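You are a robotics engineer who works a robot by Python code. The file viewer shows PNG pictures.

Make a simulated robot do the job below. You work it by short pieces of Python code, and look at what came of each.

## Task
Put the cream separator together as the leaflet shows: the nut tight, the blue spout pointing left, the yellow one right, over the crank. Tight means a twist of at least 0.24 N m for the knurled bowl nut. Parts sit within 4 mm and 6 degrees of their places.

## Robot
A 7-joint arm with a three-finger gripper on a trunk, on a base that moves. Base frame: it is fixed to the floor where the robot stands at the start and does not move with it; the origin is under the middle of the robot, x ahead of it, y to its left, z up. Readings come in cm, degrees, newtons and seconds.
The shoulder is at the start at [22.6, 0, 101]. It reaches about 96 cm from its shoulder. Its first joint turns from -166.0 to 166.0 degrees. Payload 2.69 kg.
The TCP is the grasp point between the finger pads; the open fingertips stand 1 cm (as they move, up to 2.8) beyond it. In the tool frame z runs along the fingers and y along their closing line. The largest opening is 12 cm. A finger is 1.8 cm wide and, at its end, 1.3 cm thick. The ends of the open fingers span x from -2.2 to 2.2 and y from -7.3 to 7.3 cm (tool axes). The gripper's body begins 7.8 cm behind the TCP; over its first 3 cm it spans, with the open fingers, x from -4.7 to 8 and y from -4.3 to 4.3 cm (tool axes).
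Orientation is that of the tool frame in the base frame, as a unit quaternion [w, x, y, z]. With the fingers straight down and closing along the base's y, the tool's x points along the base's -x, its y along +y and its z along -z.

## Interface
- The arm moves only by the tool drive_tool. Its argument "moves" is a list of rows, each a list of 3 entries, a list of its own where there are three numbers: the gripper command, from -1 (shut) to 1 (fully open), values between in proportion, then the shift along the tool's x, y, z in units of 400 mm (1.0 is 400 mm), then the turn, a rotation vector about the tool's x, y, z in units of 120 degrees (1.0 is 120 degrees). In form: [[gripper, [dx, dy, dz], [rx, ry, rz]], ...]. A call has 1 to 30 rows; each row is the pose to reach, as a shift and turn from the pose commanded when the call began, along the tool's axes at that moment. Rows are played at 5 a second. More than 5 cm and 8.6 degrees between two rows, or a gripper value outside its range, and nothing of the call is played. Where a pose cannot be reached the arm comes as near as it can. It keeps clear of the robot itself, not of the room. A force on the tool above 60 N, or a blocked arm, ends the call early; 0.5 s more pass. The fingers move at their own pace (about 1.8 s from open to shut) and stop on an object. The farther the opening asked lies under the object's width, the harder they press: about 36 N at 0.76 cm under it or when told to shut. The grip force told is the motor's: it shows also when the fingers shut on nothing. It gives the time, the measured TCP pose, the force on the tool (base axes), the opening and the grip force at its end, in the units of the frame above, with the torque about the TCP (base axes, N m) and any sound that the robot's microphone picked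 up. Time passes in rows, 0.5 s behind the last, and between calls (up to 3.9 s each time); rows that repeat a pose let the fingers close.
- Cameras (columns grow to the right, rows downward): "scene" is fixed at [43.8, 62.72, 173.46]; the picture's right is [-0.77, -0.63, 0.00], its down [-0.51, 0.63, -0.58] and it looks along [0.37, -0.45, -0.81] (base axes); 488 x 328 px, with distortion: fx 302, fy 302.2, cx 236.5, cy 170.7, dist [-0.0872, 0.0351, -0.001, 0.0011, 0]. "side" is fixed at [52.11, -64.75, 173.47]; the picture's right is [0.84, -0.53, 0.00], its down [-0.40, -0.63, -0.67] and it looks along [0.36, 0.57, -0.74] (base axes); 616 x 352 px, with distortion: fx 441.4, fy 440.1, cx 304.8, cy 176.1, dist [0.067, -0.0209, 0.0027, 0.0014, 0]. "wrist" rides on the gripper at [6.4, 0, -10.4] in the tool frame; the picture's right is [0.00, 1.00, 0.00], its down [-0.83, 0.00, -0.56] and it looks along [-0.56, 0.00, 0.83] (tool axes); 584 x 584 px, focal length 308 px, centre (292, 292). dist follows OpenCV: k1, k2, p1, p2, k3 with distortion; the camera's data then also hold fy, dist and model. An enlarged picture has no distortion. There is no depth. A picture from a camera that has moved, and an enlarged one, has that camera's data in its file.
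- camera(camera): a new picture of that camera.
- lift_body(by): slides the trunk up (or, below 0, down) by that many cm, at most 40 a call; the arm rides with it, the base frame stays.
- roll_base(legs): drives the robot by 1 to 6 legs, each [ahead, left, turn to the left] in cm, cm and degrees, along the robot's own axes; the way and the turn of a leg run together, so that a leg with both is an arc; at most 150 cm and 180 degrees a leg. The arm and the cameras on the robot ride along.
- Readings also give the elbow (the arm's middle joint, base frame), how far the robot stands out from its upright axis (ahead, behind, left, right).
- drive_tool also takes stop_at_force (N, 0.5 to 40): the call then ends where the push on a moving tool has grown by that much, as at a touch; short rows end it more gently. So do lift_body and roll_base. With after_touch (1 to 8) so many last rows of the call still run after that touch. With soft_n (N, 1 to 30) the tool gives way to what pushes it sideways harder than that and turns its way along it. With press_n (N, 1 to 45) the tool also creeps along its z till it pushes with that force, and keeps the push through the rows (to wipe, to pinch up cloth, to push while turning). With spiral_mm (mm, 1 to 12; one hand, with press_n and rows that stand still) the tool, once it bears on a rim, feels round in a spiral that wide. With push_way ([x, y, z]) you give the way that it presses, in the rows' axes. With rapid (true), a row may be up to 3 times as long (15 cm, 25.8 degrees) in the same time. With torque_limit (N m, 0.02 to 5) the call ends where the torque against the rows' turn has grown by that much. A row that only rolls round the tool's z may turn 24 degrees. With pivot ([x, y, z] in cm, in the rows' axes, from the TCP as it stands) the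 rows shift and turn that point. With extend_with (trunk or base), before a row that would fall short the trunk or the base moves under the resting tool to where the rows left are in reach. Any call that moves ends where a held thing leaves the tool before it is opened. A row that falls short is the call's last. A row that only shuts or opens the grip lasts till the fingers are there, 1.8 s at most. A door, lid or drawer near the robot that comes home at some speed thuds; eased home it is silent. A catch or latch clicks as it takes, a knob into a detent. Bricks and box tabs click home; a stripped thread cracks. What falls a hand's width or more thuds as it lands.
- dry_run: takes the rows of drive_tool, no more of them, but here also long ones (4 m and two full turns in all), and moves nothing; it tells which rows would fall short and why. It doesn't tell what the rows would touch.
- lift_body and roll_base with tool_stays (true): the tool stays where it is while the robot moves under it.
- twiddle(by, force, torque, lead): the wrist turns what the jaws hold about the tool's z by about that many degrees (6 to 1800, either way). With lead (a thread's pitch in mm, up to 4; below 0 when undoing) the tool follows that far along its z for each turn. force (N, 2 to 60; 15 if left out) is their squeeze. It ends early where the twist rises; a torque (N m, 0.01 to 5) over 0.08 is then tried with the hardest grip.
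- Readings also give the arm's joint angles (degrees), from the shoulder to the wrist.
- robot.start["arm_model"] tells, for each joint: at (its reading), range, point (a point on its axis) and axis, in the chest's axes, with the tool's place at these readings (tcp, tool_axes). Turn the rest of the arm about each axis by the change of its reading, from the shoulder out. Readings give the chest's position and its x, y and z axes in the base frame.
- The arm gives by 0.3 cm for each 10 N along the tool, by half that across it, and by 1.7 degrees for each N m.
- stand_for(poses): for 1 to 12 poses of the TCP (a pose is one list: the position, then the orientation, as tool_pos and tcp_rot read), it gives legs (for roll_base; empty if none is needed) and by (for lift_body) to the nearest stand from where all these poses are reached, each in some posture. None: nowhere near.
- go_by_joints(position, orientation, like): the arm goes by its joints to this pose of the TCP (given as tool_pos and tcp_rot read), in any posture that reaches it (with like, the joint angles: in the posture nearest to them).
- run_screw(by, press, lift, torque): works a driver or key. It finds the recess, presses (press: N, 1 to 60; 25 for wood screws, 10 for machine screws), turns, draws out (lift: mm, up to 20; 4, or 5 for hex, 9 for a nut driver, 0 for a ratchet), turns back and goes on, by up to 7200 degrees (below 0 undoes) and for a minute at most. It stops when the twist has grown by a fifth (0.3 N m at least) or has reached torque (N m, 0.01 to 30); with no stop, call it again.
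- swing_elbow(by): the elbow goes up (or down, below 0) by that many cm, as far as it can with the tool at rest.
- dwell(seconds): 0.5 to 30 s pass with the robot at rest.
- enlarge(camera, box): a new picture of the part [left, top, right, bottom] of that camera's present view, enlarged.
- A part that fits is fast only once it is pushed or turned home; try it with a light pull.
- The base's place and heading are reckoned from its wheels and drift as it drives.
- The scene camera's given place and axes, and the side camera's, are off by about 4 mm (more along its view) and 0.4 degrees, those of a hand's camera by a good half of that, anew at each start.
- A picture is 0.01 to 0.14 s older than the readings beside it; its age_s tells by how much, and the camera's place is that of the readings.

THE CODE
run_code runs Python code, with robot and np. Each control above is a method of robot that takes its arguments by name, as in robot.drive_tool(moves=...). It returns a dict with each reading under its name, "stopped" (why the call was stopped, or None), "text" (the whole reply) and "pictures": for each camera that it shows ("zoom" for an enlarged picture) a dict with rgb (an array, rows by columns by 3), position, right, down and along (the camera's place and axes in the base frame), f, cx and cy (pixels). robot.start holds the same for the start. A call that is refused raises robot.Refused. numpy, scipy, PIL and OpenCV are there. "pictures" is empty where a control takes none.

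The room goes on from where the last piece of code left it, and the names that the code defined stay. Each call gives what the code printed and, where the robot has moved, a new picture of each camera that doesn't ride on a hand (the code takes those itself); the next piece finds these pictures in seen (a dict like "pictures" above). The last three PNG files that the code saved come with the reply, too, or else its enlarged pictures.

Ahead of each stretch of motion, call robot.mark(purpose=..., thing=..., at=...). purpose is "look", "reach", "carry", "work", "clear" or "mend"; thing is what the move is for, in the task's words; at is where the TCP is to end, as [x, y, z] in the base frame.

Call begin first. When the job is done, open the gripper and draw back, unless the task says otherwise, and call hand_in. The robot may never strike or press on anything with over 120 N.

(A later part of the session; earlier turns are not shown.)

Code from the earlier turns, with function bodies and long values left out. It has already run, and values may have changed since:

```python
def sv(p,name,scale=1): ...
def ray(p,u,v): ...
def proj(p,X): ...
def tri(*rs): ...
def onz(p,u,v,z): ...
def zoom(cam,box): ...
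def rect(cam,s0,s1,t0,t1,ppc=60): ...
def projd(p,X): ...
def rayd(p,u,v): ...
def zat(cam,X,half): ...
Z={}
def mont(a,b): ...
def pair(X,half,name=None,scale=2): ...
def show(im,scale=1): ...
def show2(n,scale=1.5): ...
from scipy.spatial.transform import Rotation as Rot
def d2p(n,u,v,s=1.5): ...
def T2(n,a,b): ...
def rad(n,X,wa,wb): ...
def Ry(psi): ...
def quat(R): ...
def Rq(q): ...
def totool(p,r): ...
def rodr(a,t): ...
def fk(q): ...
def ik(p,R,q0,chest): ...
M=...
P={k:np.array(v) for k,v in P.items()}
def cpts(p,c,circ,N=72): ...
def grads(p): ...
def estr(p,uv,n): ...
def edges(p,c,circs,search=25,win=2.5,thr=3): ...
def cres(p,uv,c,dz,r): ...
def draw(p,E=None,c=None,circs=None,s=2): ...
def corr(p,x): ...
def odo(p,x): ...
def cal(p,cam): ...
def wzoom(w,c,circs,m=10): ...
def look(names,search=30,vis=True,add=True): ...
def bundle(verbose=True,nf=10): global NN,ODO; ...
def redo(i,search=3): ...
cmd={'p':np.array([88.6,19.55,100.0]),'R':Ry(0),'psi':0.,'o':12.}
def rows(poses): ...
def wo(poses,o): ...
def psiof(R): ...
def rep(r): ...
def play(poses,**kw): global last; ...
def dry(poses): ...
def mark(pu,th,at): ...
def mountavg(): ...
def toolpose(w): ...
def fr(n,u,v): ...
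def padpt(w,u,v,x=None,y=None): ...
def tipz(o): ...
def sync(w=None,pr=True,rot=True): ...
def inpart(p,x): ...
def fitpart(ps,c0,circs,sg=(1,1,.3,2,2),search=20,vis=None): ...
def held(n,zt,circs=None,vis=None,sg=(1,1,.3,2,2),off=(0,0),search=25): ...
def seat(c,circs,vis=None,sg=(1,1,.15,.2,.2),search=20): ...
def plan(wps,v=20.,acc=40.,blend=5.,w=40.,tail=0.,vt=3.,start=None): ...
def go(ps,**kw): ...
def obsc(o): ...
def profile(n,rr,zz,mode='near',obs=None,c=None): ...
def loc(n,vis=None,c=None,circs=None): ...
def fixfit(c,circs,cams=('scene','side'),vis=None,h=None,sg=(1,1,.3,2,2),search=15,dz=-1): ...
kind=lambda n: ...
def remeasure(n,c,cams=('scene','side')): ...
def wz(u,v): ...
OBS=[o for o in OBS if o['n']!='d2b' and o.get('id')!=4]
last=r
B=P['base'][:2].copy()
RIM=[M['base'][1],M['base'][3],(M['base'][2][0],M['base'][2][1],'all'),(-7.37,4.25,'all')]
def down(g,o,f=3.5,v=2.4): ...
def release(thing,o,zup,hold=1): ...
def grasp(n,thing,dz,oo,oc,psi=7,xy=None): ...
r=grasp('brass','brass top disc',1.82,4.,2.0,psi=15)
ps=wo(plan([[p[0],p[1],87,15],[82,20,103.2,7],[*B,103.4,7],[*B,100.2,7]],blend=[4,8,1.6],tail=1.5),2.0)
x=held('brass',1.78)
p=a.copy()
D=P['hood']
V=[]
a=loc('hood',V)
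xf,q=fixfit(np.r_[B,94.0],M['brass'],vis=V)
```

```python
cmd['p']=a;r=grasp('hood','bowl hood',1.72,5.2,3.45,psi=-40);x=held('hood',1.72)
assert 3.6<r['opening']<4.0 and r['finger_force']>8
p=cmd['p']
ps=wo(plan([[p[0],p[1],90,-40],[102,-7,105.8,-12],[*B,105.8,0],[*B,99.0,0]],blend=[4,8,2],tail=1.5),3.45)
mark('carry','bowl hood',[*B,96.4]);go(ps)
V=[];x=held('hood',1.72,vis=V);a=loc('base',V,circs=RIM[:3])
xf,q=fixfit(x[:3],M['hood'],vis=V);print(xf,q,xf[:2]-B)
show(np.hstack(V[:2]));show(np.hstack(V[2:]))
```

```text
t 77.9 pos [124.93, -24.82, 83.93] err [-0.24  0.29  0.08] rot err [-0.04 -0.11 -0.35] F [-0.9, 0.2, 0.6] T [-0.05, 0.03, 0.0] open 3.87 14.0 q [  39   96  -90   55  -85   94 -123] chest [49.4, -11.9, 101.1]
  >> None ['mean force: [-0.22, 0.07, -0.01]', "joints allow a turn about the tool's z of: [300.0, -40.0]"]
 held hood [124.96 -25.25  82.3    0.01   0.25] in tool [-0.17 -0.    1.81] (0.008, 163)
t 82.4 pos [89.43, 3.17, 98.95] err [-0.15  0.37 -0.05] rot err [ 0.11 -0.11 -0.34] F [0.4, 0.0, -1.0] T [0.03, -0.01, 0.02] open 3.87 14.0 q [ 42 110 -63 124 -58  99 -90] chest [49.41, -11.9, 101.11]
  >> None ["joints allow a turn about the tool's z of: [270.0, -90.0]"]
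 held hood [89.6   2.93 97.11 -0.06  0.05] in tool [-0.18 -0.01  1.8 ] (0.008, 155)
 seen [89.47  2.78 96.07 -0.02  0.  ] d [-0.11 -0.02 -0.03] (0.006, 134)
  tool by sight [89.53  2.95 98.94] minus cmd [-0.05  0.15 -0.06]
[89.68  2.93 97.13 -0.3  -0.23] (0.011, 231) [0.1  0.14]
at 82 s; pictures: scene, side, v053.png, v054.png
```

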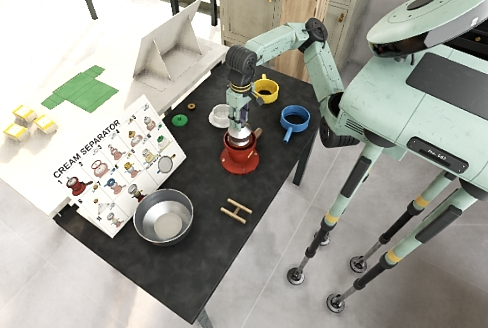

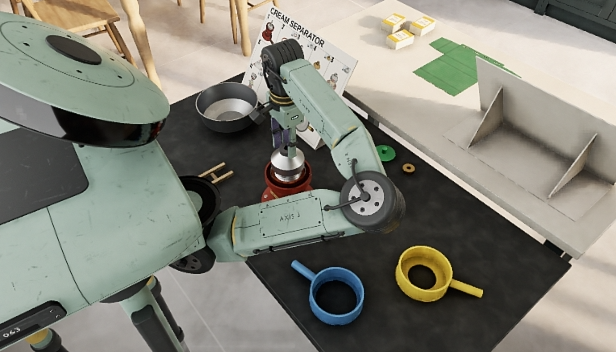

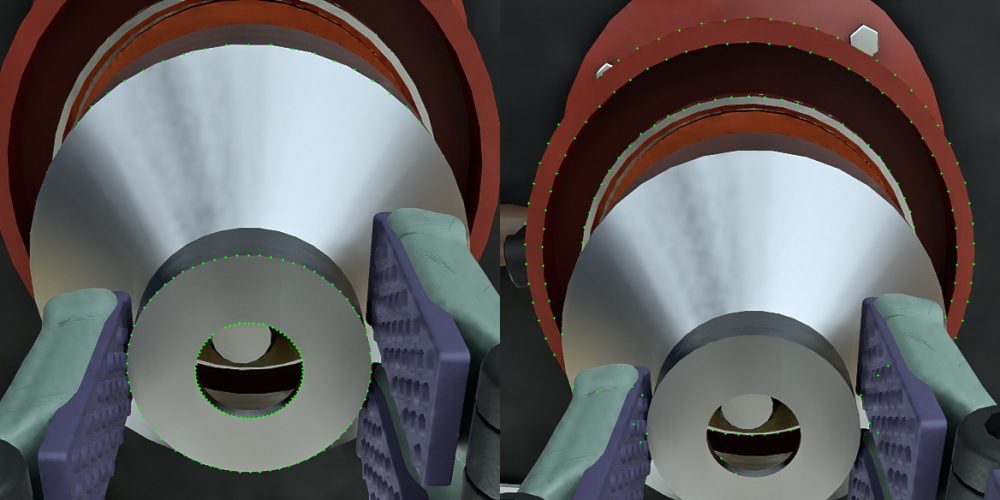

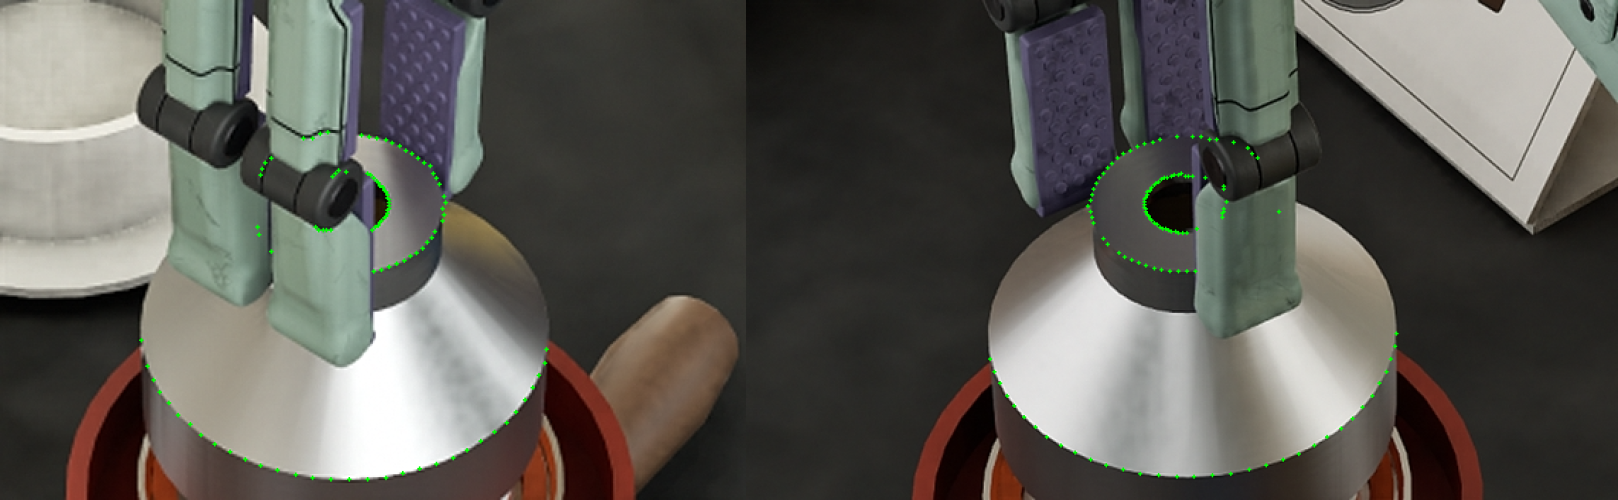

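```python
cmd['p']=a;down([a[0]-.12,a[1]-.12,96.0,0],3.45,f=4,v=2)
V=[];a=loc('base',circs=RIM[:3]);x=held('hood',1.8,vis=V);print('top',a[2]-1.8)
xf,q=fixfit(x[:3],M['hood'],vis=V,dz=-3.5,h=6);print(xf,q,xf[:2]-B)
show(np.hstack(V),.75)
```

```text
t 84.7 pos [89.31, 2.99, 96.47] err [0. 0. 0.] rot err [ 0.11  0.   -0.23] F [-0.1, 0.5, 0.7] T [0.03, 0.03, 0.0] open 3.87 13.6 q [ 43 109 -66 127 -60  97 -90] chest [49.4, -11.9, 101.11]
  >> stopped in row 9: the force on the tool changed by as much as was asked; the commanded pose now lies on the row's line, as far along as the tool got ["joints allow a turn about the tool's z of: [270.0, -90.0]", "stopped in row 9: the force on the tool changed by as much as was asked; the commanded pose now lies on the row's line, as far along as the tool got"]
 seen [89.55  2.71 96.04 -0.04  0.03] d [-0.03 -0.08 -0.06] (0.005, 138)
  tool by sight [89.48  2.82 96.48] minus cmd [ 0.07 -0.01  0.01]
 held hood [89.64  2.74 94.62 -0.18  0.06] in tool [-0.18 -0.01  1.8 ] (0.008, 144)
top 94.68414123506993
[89.67  2.8  94.69  0.07  0.16] (0.01, 229) [0.09 0.  ]
at 85 s; pictures: scene, side, v055.png
```

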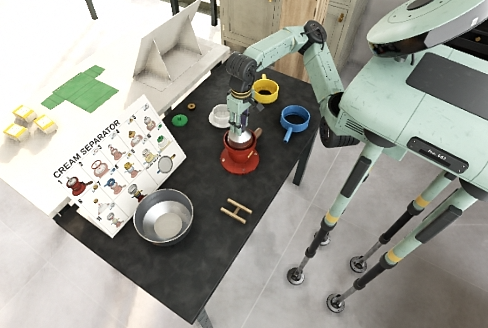

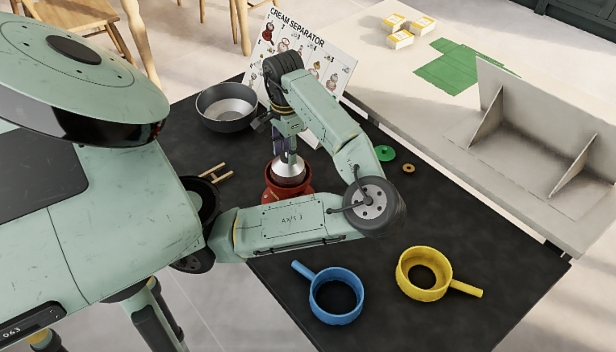

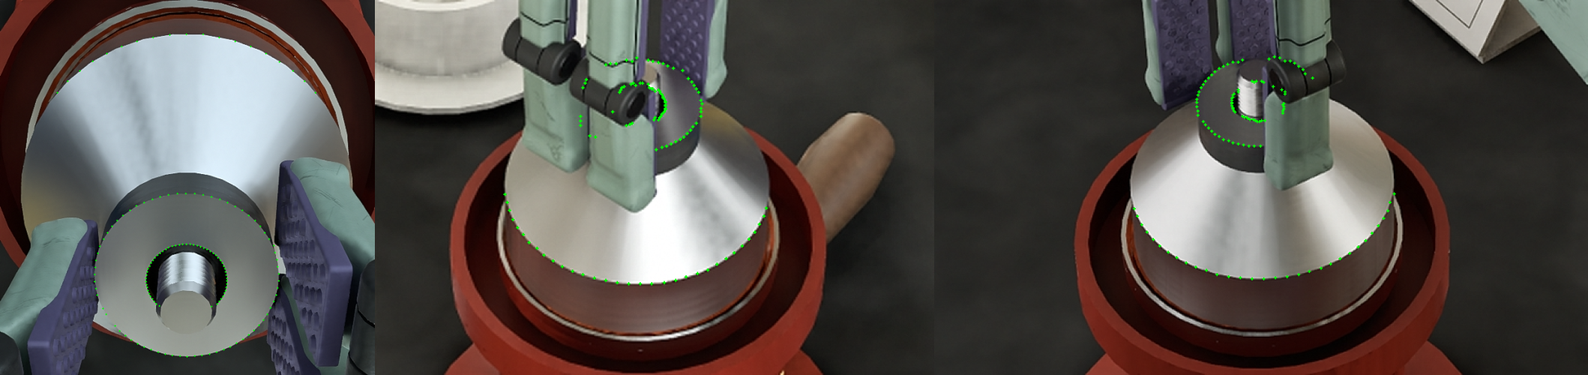

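```python
cmd['p']=a;p=a.copy();D=P['nut']
mark('clear','bowl hood',[p[0],p[1],100]);go([[*p,0,4.8]]+wo(plan([[p[0],p[1],99.8,0]]),4.8))
z=zoom('wrist',[232,200,352,320]);ZTH=cal(z,'wrist');aTH=loc('base',circs=RIM[:3]);show(z,1.3)
mark('reach','knurled bowl nut',[D[0],D[1],79.2])
go(wo(plan([[p[0]+2.5,p[1]-.6,100.8,-2],[D[0]-6,D[1]+1,96,-23],[D[0],D[1],88,-25],[D[0],D[1],81.3,-25]],blend=[2.5,8,4],tail=1.2),4.8))
V=[];a=loc('nut',V);xf,q=fixfit(np.r_[B,94.69],M['hood'],vis=V);print(xf,q);show(np.hstack(V),.75)
```

```text
t 86.1 pos [89.31, 2.94, 99.91] err [-0.17  0.12  0.11] rot err [ 0.11 -0.11 -0.23] F [0.7, 0.2, 0.3] T [0.0, 0.03, 0.03] open 4.8 0.0 q [ 43 111 -62 124 -57 100 -91] chest [49.4, -11.9, 101.11]
  >> None ["joints allow a turn about the tool's z of: [270.0, -90.0]"]
 seen [89.71  2.69 96.1  -0.04 -0.01] d [ 0.12 -0.11 -0.  ] (0.005, 152)
  tool by sight [89.43  2.76 99.84] minus cmd [-0.05 -0.06  0.04]
t 89.9 pos [125.11, -6.23, 81.46] err [-0.31  0.02  0.16] rot err [ 0.2  -0.16 -0.29] F [0.0, -0.3, 0.0] T [-0.02, -0.02, -0.06] open 4.8 0.1 q [  24   94  -91   59  -86   91 -120] chest [49.41, -12.02, 101.15]
  >> None ["joints allow a turn about the tool's z of: [290.0, -50.0]"]
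 seen [125.23  -6.42  77.7    0.     0.01] d [-0.19 -0.18 -0.01] (0.008, 110)
  tool by sight [125.4   -6.3   81.39] minus cmd [-0.02 -0.05  0.09]
[89.66  2.79 94.68  0.05  0.07] (0.006, 336)
at 90 s; pictures: scene, side, v056.png, v057.png
```

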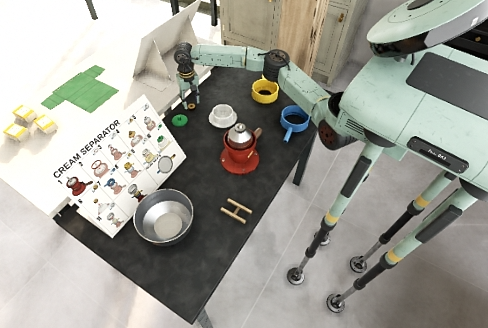

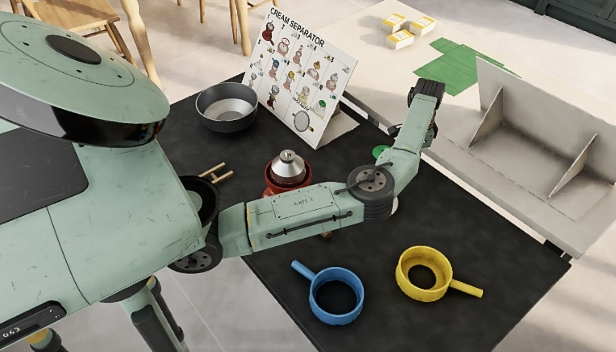

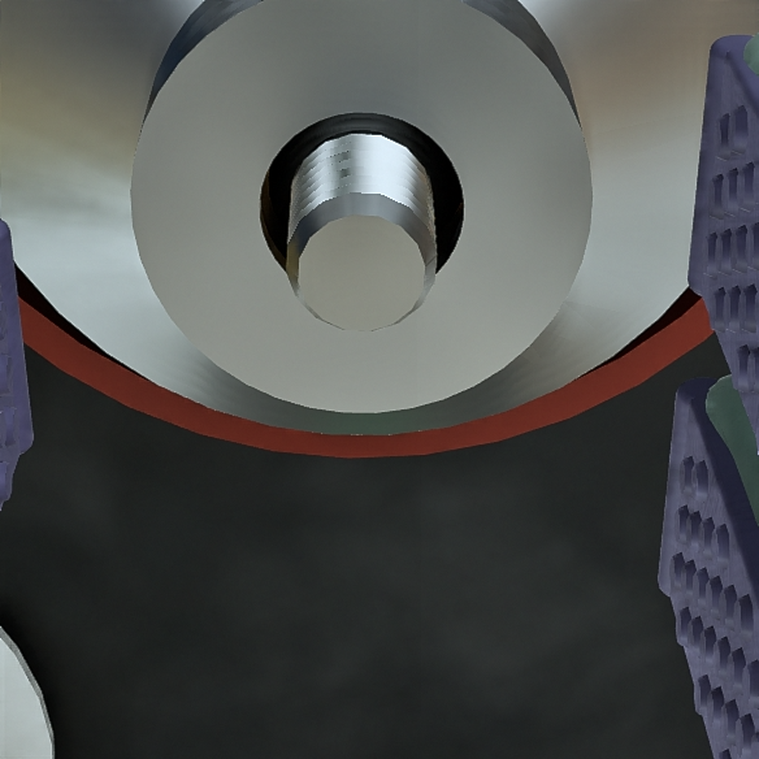

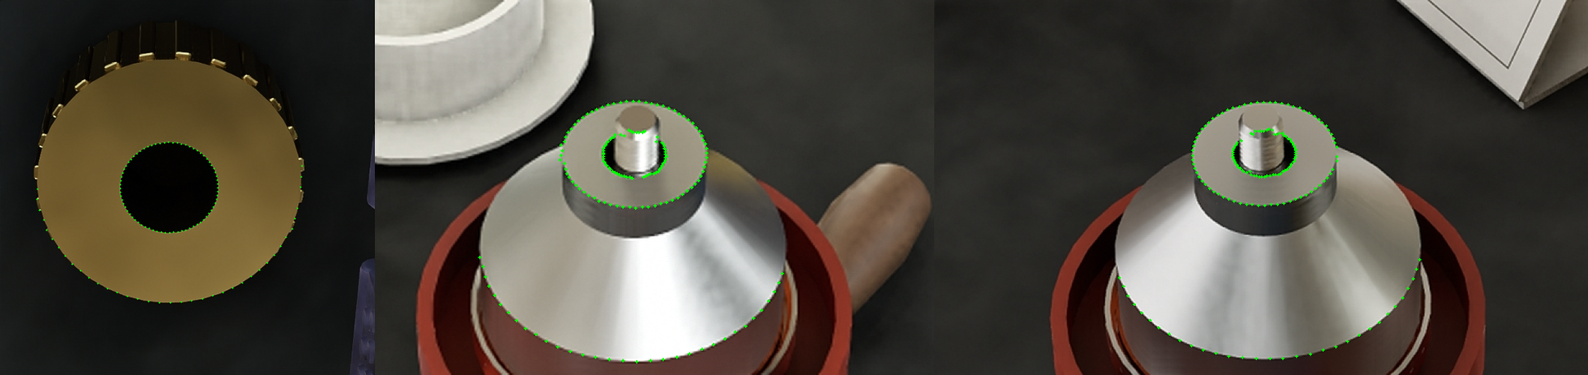

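```python
cmd['p']=a;D=P['nut'];g=[D[0],D[1],D[2]+1.45,-25]
mark('reach','knurled bowl nut',g);go(wo(plan([g],v=4,acc=15),4.8))
a=loc('nut');cmd['p']=a
r=go([g+[3.0]]*2);V=[];x=held('nut',1.45,vis=V)
xf,q=fixfit(P['nut'],M['nut'],vis=V,h=3);print(xf,q)
show(np.hstack(V),.75)
```

```text
t 91.3 pos [125.11, -6.04, 79.16] err [-0.31  0.21  0.  ] rot err [ 0.2  -0.16 -0.29] F [-0.1, -0.4, -0.9] T [0.02, 0.03, 0.01] open 4.8 0.1 q [  24   93  -92   59  -87   89 -120] chest [49.41, -12.02, 101.15]
  >> None ["joints allow a turn about the tool's z of: [290.0, -50.0]"]
 seen [125.28  -6.43  77.62  -0.     0.01] d [-0.15 -0.19 -0.08] (0.007, 111)
  tool by sight [125.44  -6.18  79.15] minus cmd [ 0.02  0.07 -0.01]
t 92.4 pos [125.26, -6.16, 79.21] err [-0.16  0.09  0.05] rot err [ 0.2  -0.16 -0.29] F [0.7, 0.6, -0.1] T [0.0, 0.0, -0.04] open 3.29 10.0 q [  24   93  -92   59  -87   89 -120] chest [49.41, -12.02, 101.15]
  >> None ["joints allow a turn about the tool's z of: [290.0, -50.0]"]
 held nut [125.32  -6.37  77.75  -0.13   0.08] in tool [0.01 0.05 1.44] (0.008, 112)
[125.74  -6.5   77.38  -0.38  -0.22] (0.007, 130)
at 92 s; pictures: scene, side, v058.png
```

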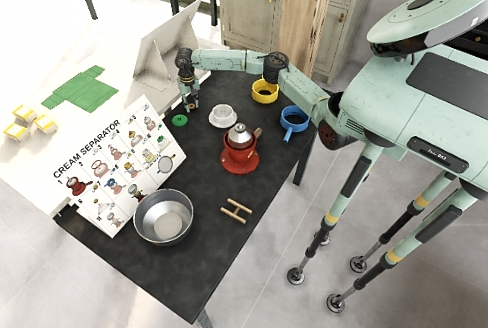

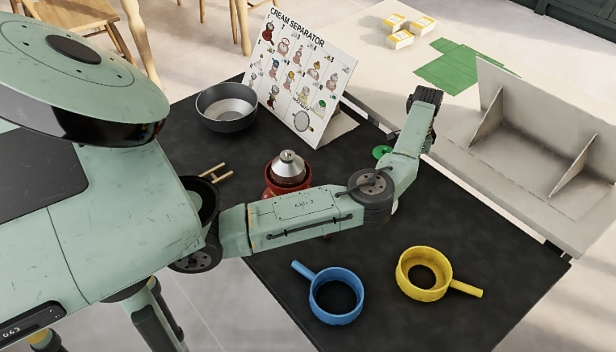

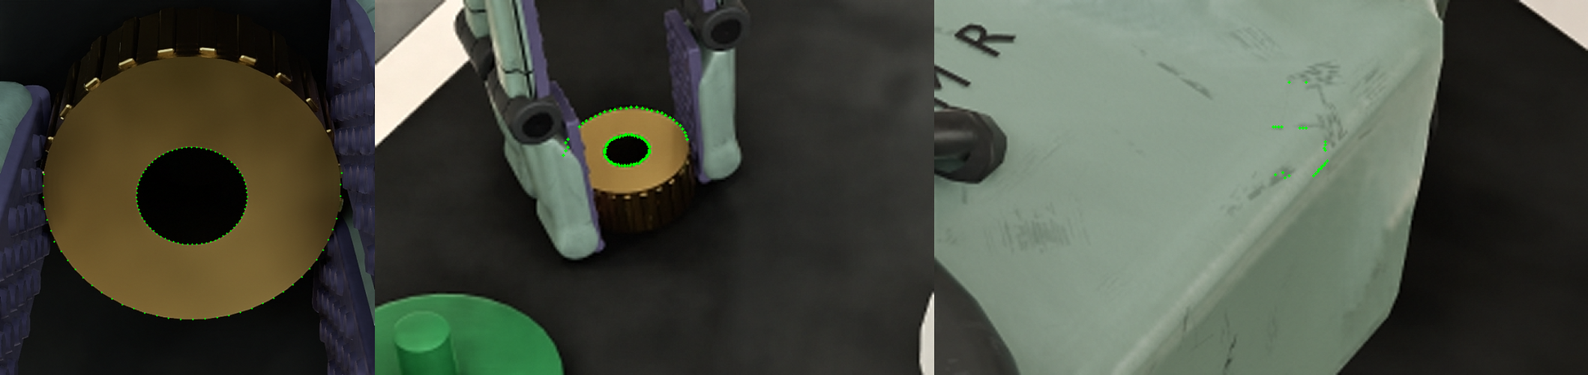

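```python
P['hood_']=np.array([89.66,2.79,94.68])
p=cmd['p']
ps=wo(plan([[p[0],p[1],86,-25],[100,0,102,22],[*B,102.2,40],[*B,99.55,40]],blend=[4,8,1.4],tail=1.6,vt=2.5),2.7)
mark('carry','knurled bowl nut',[*B,99]);go(ps)
V=[];x=held('nut',1.44,vis=V);a=loc('base',V,circs=RIM[:3])
xf,q=fixfit(x[:3],M['nut'],vis=V,h=3.5);print(xf,q,xf[:2]-B)
show(np.hstack(V[:2]));show(np.hstack(V[2:]))
```

```text
t 96.3 pos [89.34, 2.85, 99.4] err [-0.24  0.05 -0.15] rot err [-0.24 -0.33 -0.12] F [0.1, 0.8, -0.7] T [0.02, 0.01, 0.01] open 3.29 21.0 q [  40  107  -61  124  -60  103 -128] chest [49.42, -12.02, 101.14]
  >> None ["joints allow a turn about the tool's z of: [310.0, -50.0]"]
 held nut [89.48  2.78 97.98 -0.41 -0.38] in tool [0.01 0.05 1.45] (0.01, 109)
 seen [89.62  2.87 96.1   0.01 -0.02] d [ 0.04  0.07 -0.  ] (0.005, 136)
  tool by sight [89.47  2.68 99.43] minus cmd [-0.11 -0.12 -0.12]
[89.46  2.64 98.01 -0.37 -0.38] (0.009, 124) [-0.13 -0.16]
at 96 s; pictures: scene, side, v059.png, v060.png
```

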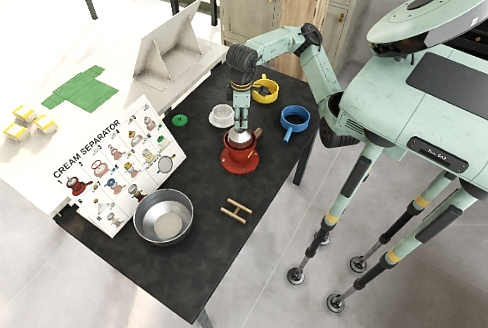

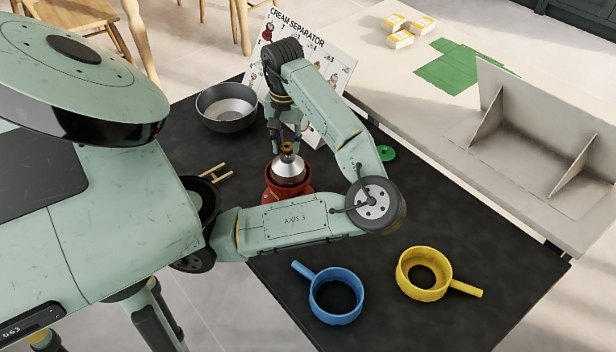

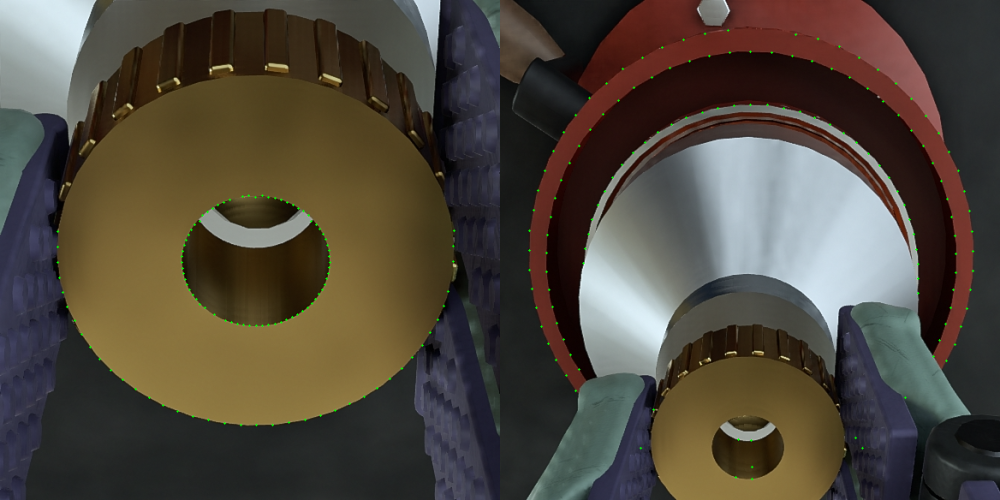

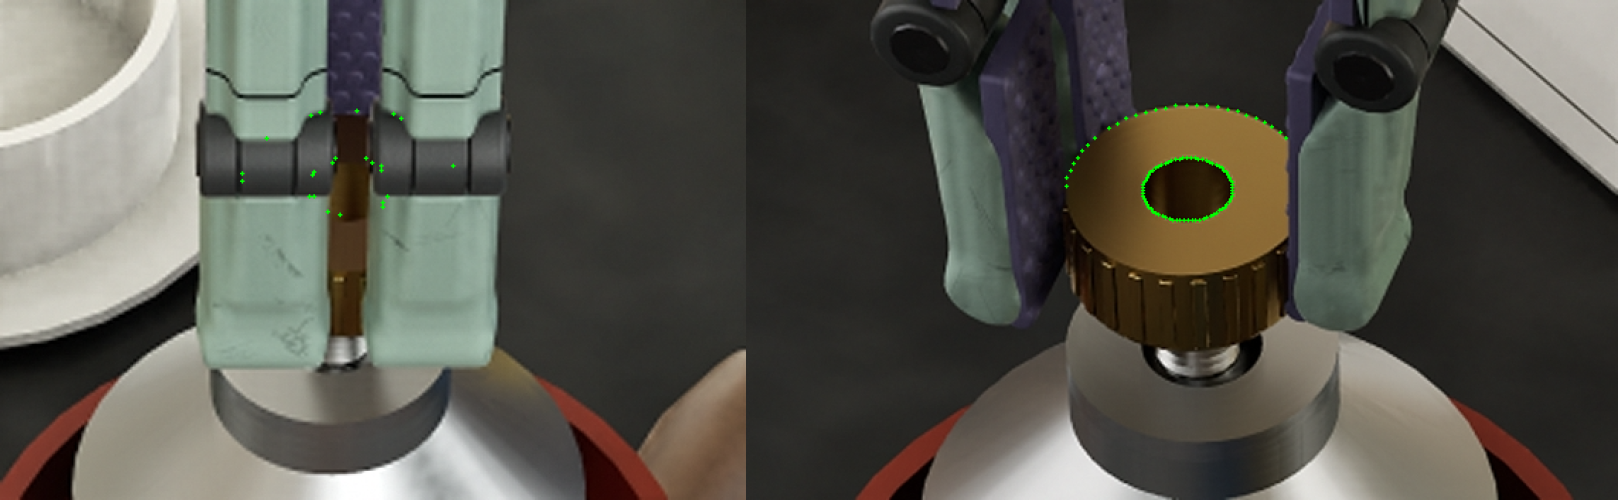

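```python
cmd['p']=a;cmd['R']=Rot.from_rotvec(np.radians([-.25,-.25,0])).as_matrix()@cmd['R']
g=[a[0]+.12,a[1]+.11,97.6,40]
r=go(wo(plan([[g[0],g[1],a[2]-.12,40],g],v=1,acc=10,blend=.05),2.7),stop_at_force=3.5)
V=[];x=held('nut',1.44,vis=V);a=loc('base',V,circs=RIM[:3])
xf,q=fixfit([x[0],x[1],a[2]-1.44],M['nut'],('side',),vis=V,h=3.5,sg=(1,1,.01,2,2));print(xf,q,xf[:2]-B)
show(np.hstack(V),.85)
```

```text
t 98.5 pos [89.44, 2.98, 98.37] err [0. 0. 0.] rot err [ 0.5   0.22 -0.12] F [0.6, -0.9, 0.5] T [-0.02, 0.02, 0.0] open 3.29 21.3 q [  40  105  -62  125  -61  102 -128] chest [49.41, -12.02, 101.15]
  >> stopped in row 8: the force on the tool changed by as much as was asked; the commanded pose now lies on the row's line, as far along as the tool got ["joints allow a turn about the tool's z of: [310.0, -50.0]", "stopped in row 8: the force on the tool changed by as much as was asked; the commanded pose now lies on the row's line, as far along as the tool got"]
 held nut [89.6   2.92 96.73 -0.01 -0.17] in tool [0.03 0.05 1.47] (0.005, 95)
 seen [89.63  2.9  95.99  0.   -0.02] d [ 0.05  0.1  -0.11] (0.006, 143)
  tool by sight [89.61  2.79 98.31] minus cmd [ 0.17 -0.19 -0.06]
[89.56  2.74 96.87  0.09 -0.08] (0.008, 102) [-0.02 -0.05]
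at 98 s; pictures: scene, side, v061.png
```

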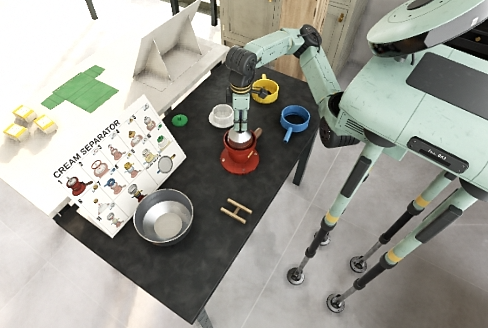

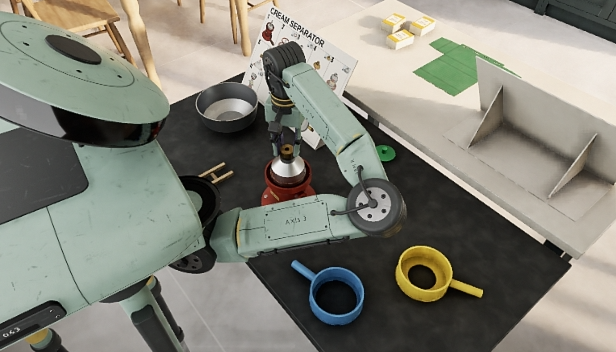

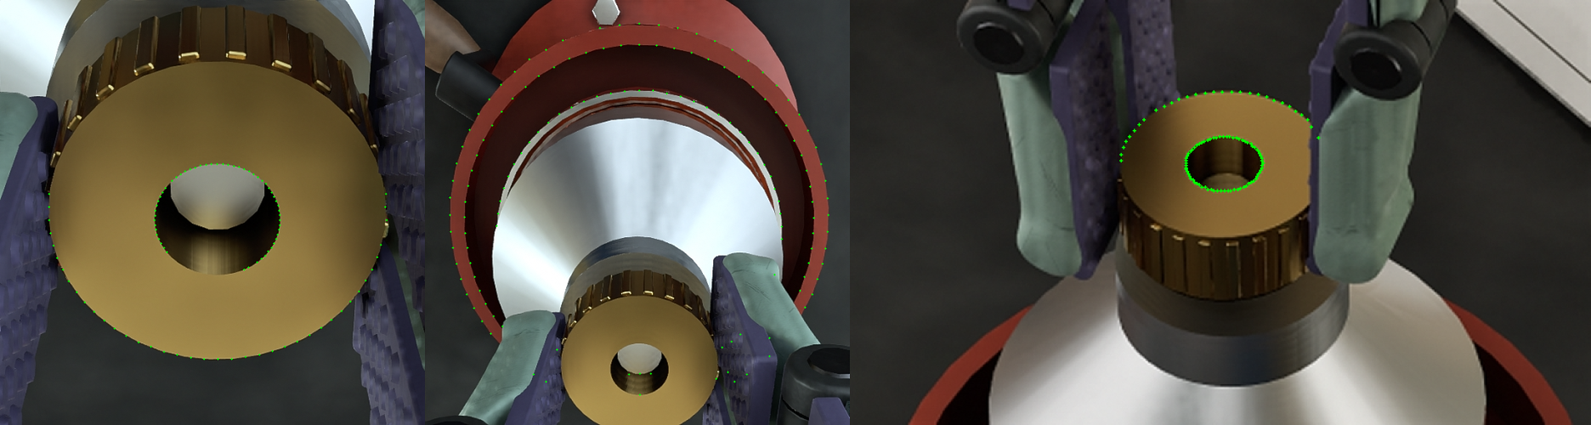

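```python
cmd['p']=a.copy()
def spin(deg,o,step=18,dz=0.,**kw):
    global last
    n=int(np.ceil(abs(deg)/step));t=np.arange(1,n+1)/n
    r=robot.drive_tool(moves=[[o/6-1,[0,0,float(dz*u/40)],[0,0,float(deg*u/120)]] for u in t],**kw);last=r
    ps=psiof(Rq(r['tcp_rot']));ps=cmd['psi']-deg if not r['stopped'] else ps+360*round((40-(r['joint angles'][6]+128)-ps)/360)
    cmd.update(psi=ps,R=Ry(ps),o=o);cmd['p']=cmd['p']-[0,0,dz];rep(r);return r
mark('work','knurled bowl nut',[*B,97.65])
r=spin(290,2.7,press_n=5,torque_limit=0.3)
V=[];x=held('nut',1.47,vis=V);a=loc('base',V,circs=RIM[:3])
xf,q=fixfit([*B,a[2]-1.47],M['nut'],vis=V,h=3.5);print(xf,q,xf[:2]-B)
show(np.hstack(V[:2]));show(np.hstack(V[2:]))
```

```text
t 102.3 pos [89.36, 3.05, 98.07] err [-0.25  0.26 -0.24] rot err [ 0.23  0.12 -0.05] F [-3.2, 0.4, 2.4] T [0.0, 0.01, 0.02] open 3.29 21.2 q [ 50 125 -69 125 -50  84 150] chest [49.38, -12.02, 101.15]
  >> None ["joints allow a turn about the tool's z of: [20.0, -340.0]"]
 held nut [89.39  3.05 96.79  0.   -0.06] in tool [0.02 0.05 1.45] (0.008, 111)
 seen [89.41  3.07 96.18  0.01 -0.03] d [-0.17  0.27  0.07] (0.005, 139)
  tool by sight [89.6   2.81 98.16] minus cmd [-0.01  0.02 -0.15]
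[89.58  2.79 96.64  0.18 -0.61] (0.008, 149) [ 0.   -0.01]
at 102 s; pictures: scene, side, v062.png, v063.png
```

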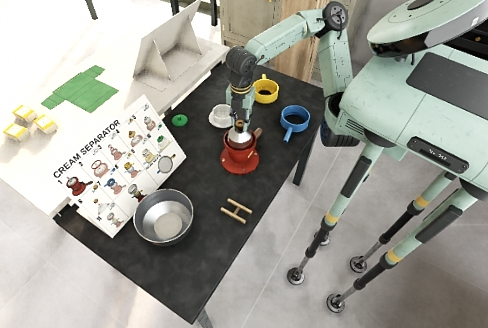

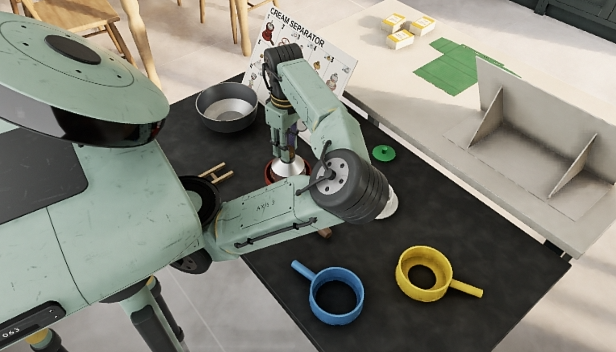

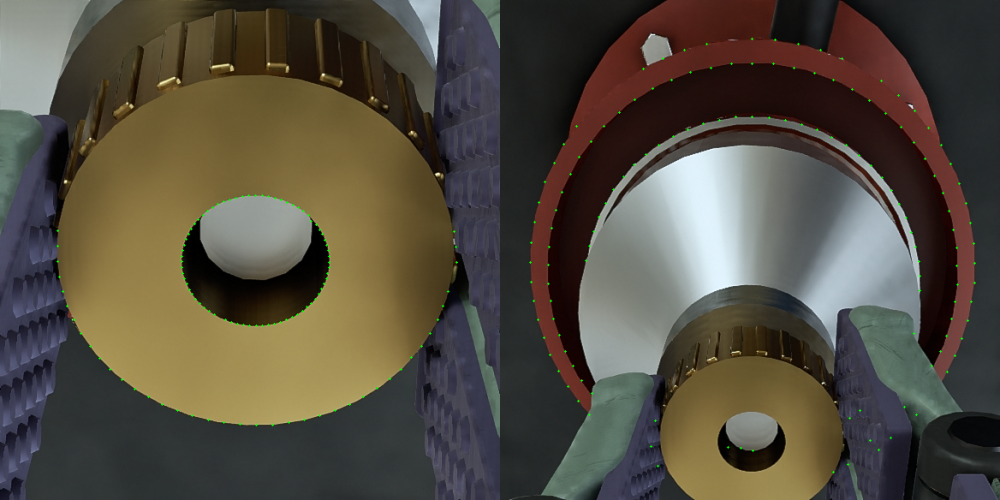

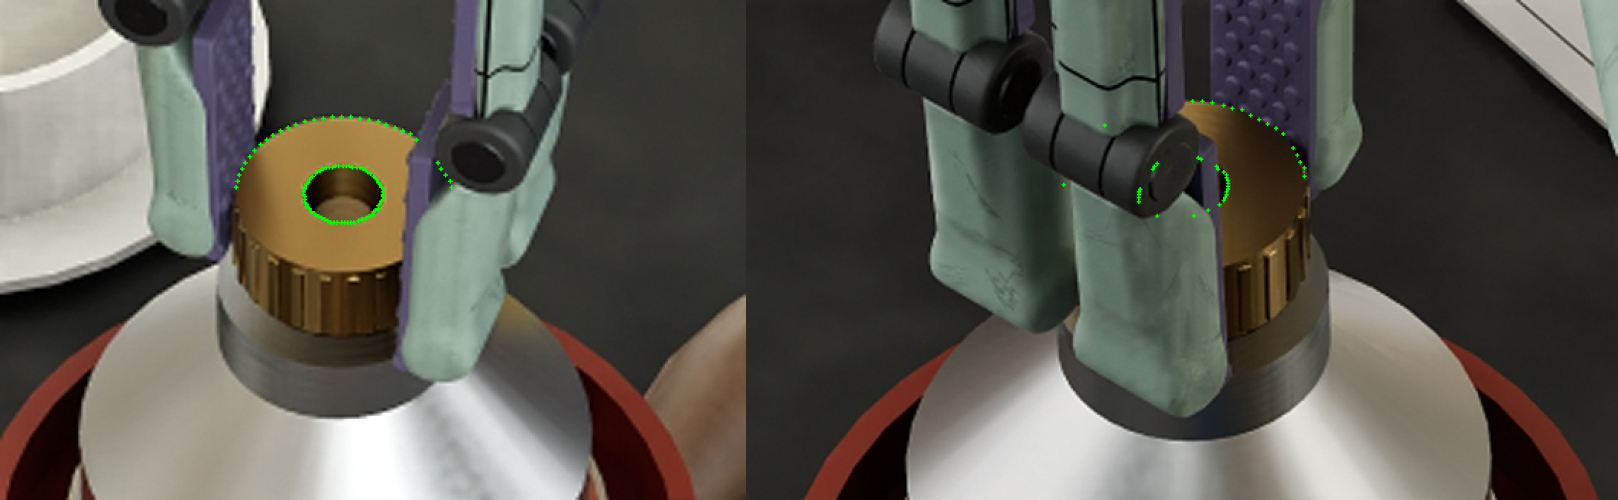

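```python
mark('work','knurled bowl nut',[*B,97.65])
r=robot.twiddle(by=1080,force=15,torque=0.36,lead=2.2);last=r;print(r['text'])
a=loc('base',circs=RIM[:3]);V=[]
xf,q=fixfit([*B,96.25],M['nut'],vis=V,h=3.5);print(xf,q,xf[:2]-B)
x=held('nut',1.47,vis=V)
show(np.hstack(V),.75)
```

```text
time: 141.7
tool_pos: [89.25, 2.91, 97.63]
tcp_rot: [-0.006, 0.743, 0.669, 0.0]
wrist_force: [0.4, -0.7, -0.2]
mean force: [-0.21, -0.31, -0.24]
ft_torque: [0.02, 0.01, 0.03]
opening: 4.9
finger_force: 0.1
joint angles: [36.6, 97.8, -59.2, 125.6, -64.1, 109.0, 11.7]
elbow: [89.27, -30.82, 107.95]
trunk travel left (down, up): [-58.8, 2.5]
robot x, y, heading: [36.52, -11.73, -0.1]
stands out: [60.8, 30.6, 30.6, 30.6]
chest position: [49.41, -12.02, 101.15]
chest axes: [[1.0, -0.0016, 0.0], [0.0016, 1.0, 0.0], [0.0, 0.0, 1.0]]
fingers rolled: 800.0
strokes: 7
stopped: the twist at the wrist rose to the torque asked for
 seen [89.21  2.67 96.04  0.02  0.01] d [-0.37 -0.12 -0.06] (0.005, 133)
  tool by sight [89.58  2.82 97.68] minus cmd [-0.03  0.03 -0.63]
[89.58  2.8  96.27  0.18 -0.23] (0.009, 207) [-0.  0.]
 held nut [89.25  2.72 96.32  0.63  0.04] in tool [0.02 0.05 1.29] (0.007, 105)
at 142 s; pictures: scene, side, v064.png
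```

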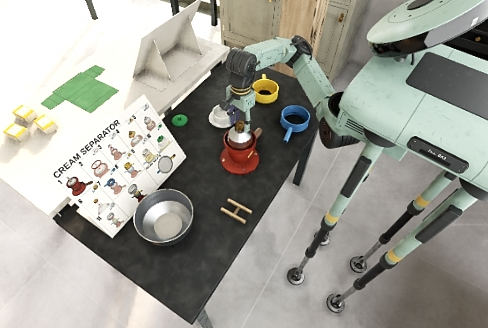

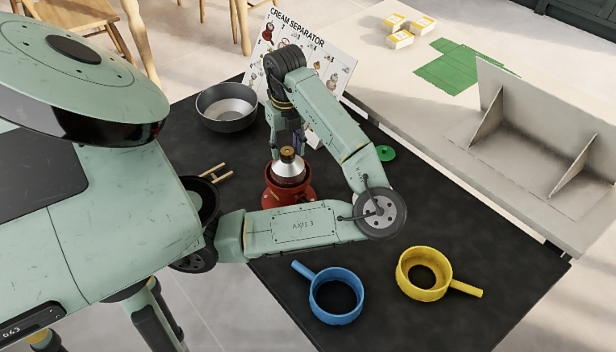

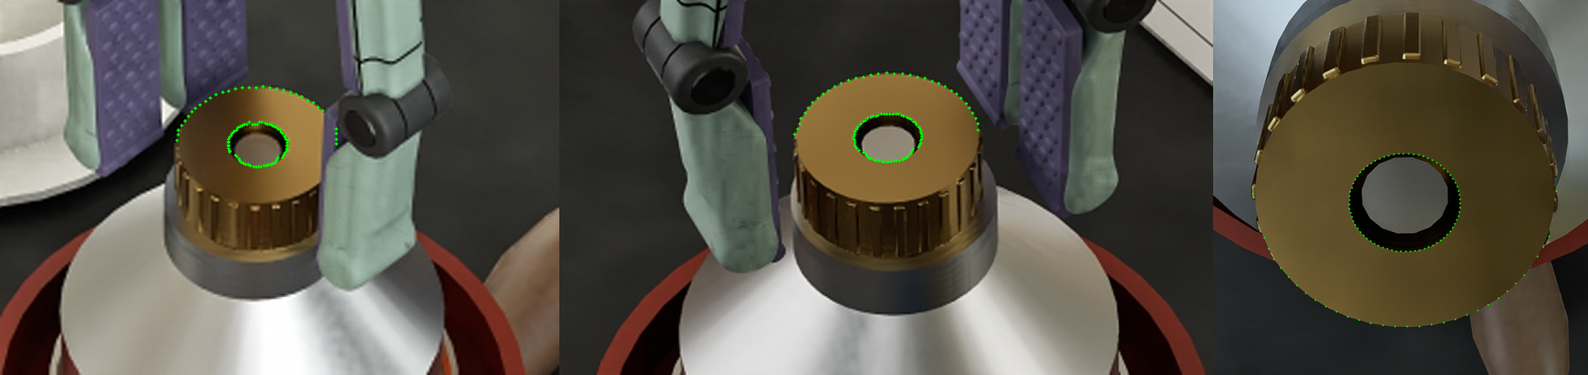

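```python
Rm=Rq(last['tcp_rot']);w=robot.camera(camera='wrist')['pictures']['wrist'];tp,tR=toolpose(w)
print(psiof(Rm),np.degrees(Rot.from_matrix(Rm@Ry(psiof(Rm)).T).as_rotvec()),np.degrees(Rot.from_matrix(tR@Ry(psiof(Rm)).T).as_rotvec()))
ob=[cal(zat(c,np.r_[B,95.5]+[.4,.6,0],3),c) for c in('scene','side')]
profile('nut',np.arange(1.6,1.85,.01),np.arange(-1.9,-1.2,.02),obs=ob,c=np.r_[B,96.27]);profile('nut',np.arange(1.6,1.85,.01),np.arange(-1.9,-1.2,.02))
print(fixfit(P['hood_'],M['hood'][1:],dz=-2))
for n in('blue','yellow'):
    profile(n,np.arange(5.2,6.7,.02),np.arange(-5.5,-2.5,.03));profile(n,np.arange(3,5.9,.02),np.arange(-5.5,-2.5,.03),'far')
profile('white',np.arange(5.2,6.6,.02),np.arange(-4.8,-3.4,.03))
profile('base',np.arange(4.4,6.4,.02),np.arange(-10.5,-7.8,.03))
for n in('blue','yellow'):
    Z[n]=pair(P[n]+[.4,.6,-2.5],7.5);show2(n)
Z['base']=pair(np.array([91,-3,80]),11);show2('base')
```

```text
-95.99796529677812 [ 0.51  0.46 -0.  ] [ 0.49  0.43 -0.02]
nut near [(-1.5, 1.67, 6.7), (-1.6, 1.6, 6.6), (-1.9, 1.62, 4.8), (-1.68, 1.83, 4.6), (-1.26, 1.62, 4.2)]
nut near [(-1.42, 1.74, 10.2), (-1.74, 1.65, 9.2)]
(array([89.66,  2.81, 94.69, -0.21,  0.12]), (0.012, 151))
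blue near [(-4.03, 6.3, 9.2), (-3.64, 6.16, 3.8), (-5.26, 5.2, 3.6), (-2.68, 6.68, 3.5), (-2.71, 5.24, 3.2), (-4.24, 6.56, 3.1), (-2.53, 5.2, 3.1), (-3.04, 5.2, 2.8), (-3.01, 5.54, 2.6)]
blue far [(-3.97, 4.82, 10.3), (-4.42, 5.0, 8.6), (-3.64, 4.78, 8.6), (-5.23, 5.44, 5.6), (-3.67, 5.68, 4.8), (-2.77, 3.86, 4.6), (-3.91, 4.42, 4.6), (-5.02, 5.9, 4.5), (-4.84, 5.68, 4.5)]
yellow near [(-4.3, 6.32, 9.5), (-5.47, 5.2, 4.5), (-4.03, 6.16, 4.0), (-3.16, 6.68, 3.5), (-4.63, 6.58, 3.4), (-2.53, 6.2, 3.1), (-4.63, 5.52, 2.8), (-2.53, 5.32, 2.3), (-4.09, 5.62, 2.3)]
yellow far [(-4.06, 3.36, 10.9), (-4.3, 3.34, 10.8), (-5.17, 3.46, 4.7), (-3.61, 5.6, 4.6), (-4.78, 3.1, 4.4), (-3.4, 5.46, 4.2), (-4.09, 5.7, 4.2), (-3.88, 5.78, 4.2), (-4.63, 5.86, 4.1)]
white near [(-3.9, 6.24, 11.0), (-3.87, 6.24, 11.0), (-3.87, 6.26, 11.0), (-3.84, 6.24, 11.0), (-3.84, 6.26, 11.0), (-3.84, 6.28, 11.0), (-3.84, 6.3, 11.0), (-3.81, 6.26, 11.0), (-3.81, 6.28, 11.0)]
base near [(-7.8, 5.6, 14.9), (-8.28, 4.6, 13.5), (-7.8, 4.4, 10.9), (-9.33, 6.16, 10.5), (-9.21, 4.4, 10.3), (-9.06, 4.52, 10.3), (-8.22, 5.66, 9.9), (-7.83, 4.62, 9.7), (-7.8, 6.04, 9.4)]
at 142 s; pictures: v065.png, v066.png, v067.png
```

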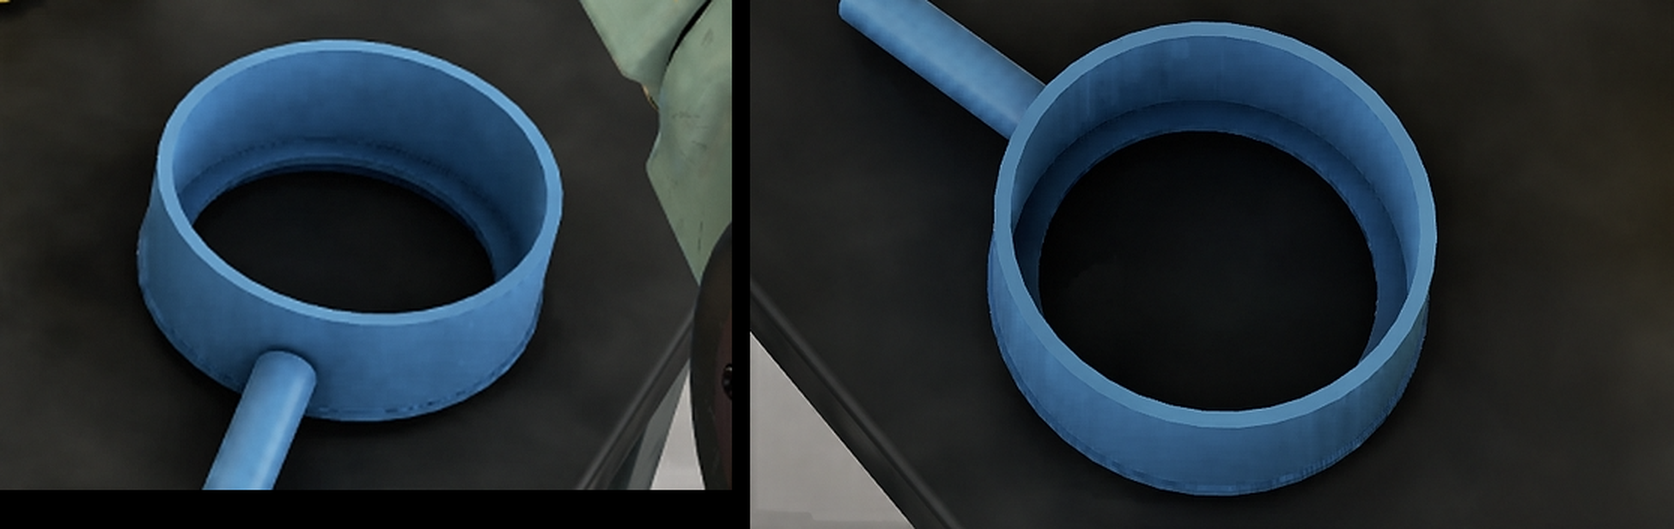

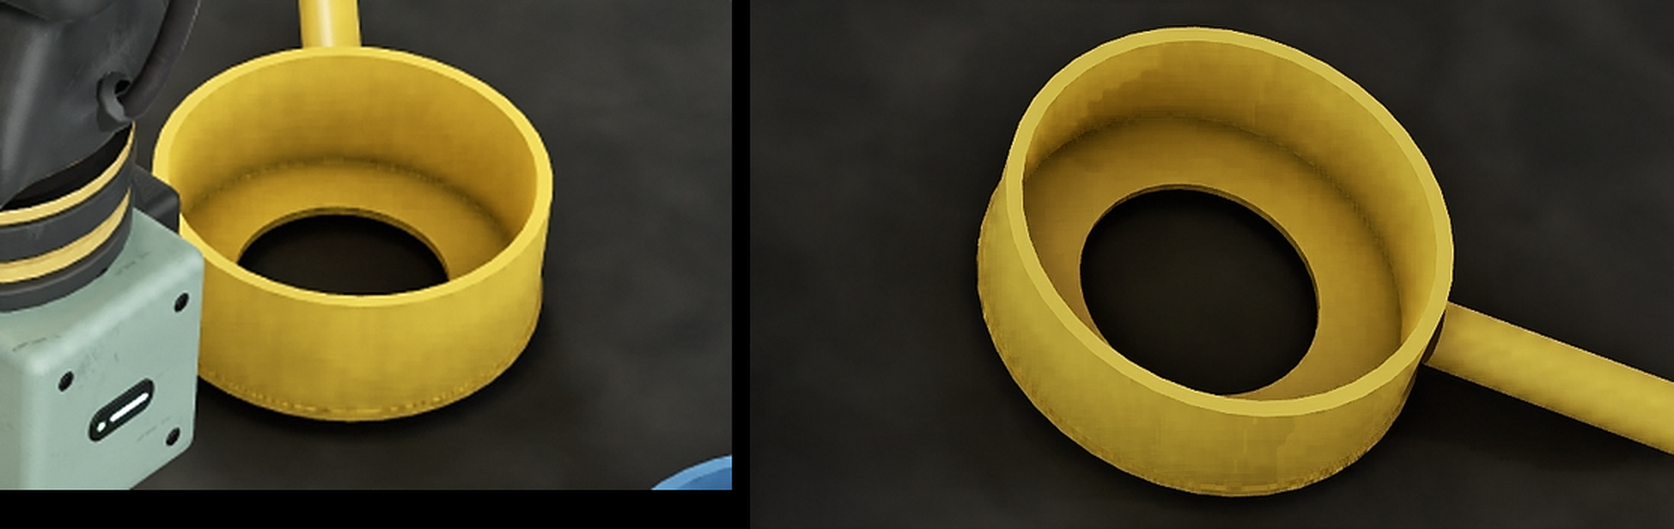

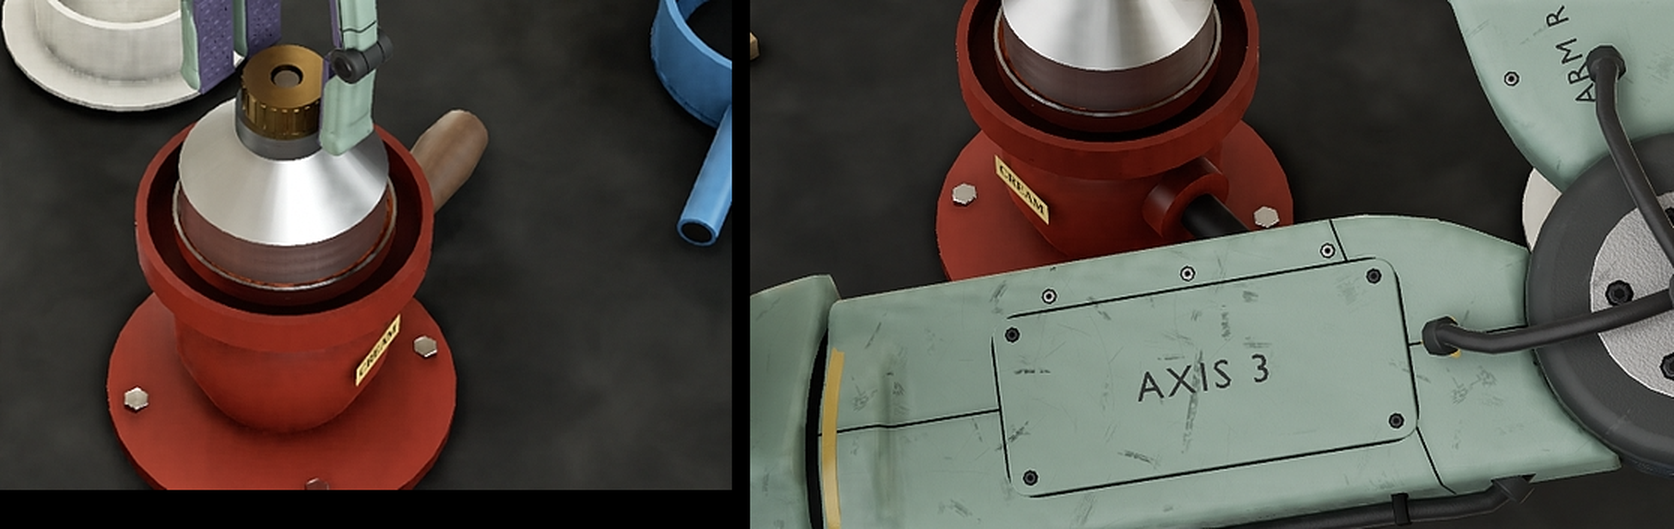

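```python
def tl(a,b): return Rot.from_rotvec(np.radians([a,b,0])).as_matrix()
cmd.update(p=a.copy(),psi=-96.,R=tl(.3,.25)@Ry(-96),o=4.9)
def e2(al): return np.array([np.cos(np.radians(al)),np.sin(np.radians(al))])
M['blue']+=[(-3.97,4.82,'far')];M['yellow']+=[(-4.06,3.36,'all')]
for o in OBS:
    if o['n'] in('blue','yellow'): o['E']=edges(obsc(o),P[o['n']],M[o['n']],0,2.5)
p=cmd['p'].copy();D=P['blue'];G=D[:2]+5.865*e2(16)
mark('clear','knurled bowl nut',[p[0],p[1],101])
ps=wo(plan([[p[0],p[1],101.8,-96],[G[0],G[1]+9,99,-78],[*G,91,-74],[*G,84.4,-74]],blend=[2,7,4],tail=1.2),3.0)
for q in ps[:2]: q[4]=4.9
mark('reach','blue spout',[*G,D[2]+1.2]);go(ps)
V=[];a=loc('blue',V);w=robot.camera(camera='wrist')['pictures']['wrist'];show(w,1.5);show(V[0])
```

```text
t 145.0 pos [88.99, -27.0, 84.29] err [-0.24  0.08 -0.11] rot err [ 0.3   0.21 -0.15] F [-0.1, 0.0, 0.0] T [0.01, -0.02, -0.03] open 2.99 0.1 q [ 95  97 -81 135 -78  91 -66] chest [49.42, -12.02, 101.16]
  >> None ["joints allow a turn about the tool's z of: [130.0, -110.0]"]
 seen [ 83.18 -28.84  80.92   0.07   0.02] d [-0.41 -0.14  0.11] (0.007, 167)
  tool by sight [ 89.24 -27.16  84.31] minus cmd [ 0.01 -0.08 -0.09]
at 145 s; pictures: scene, side, v068.png, v069.png
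```

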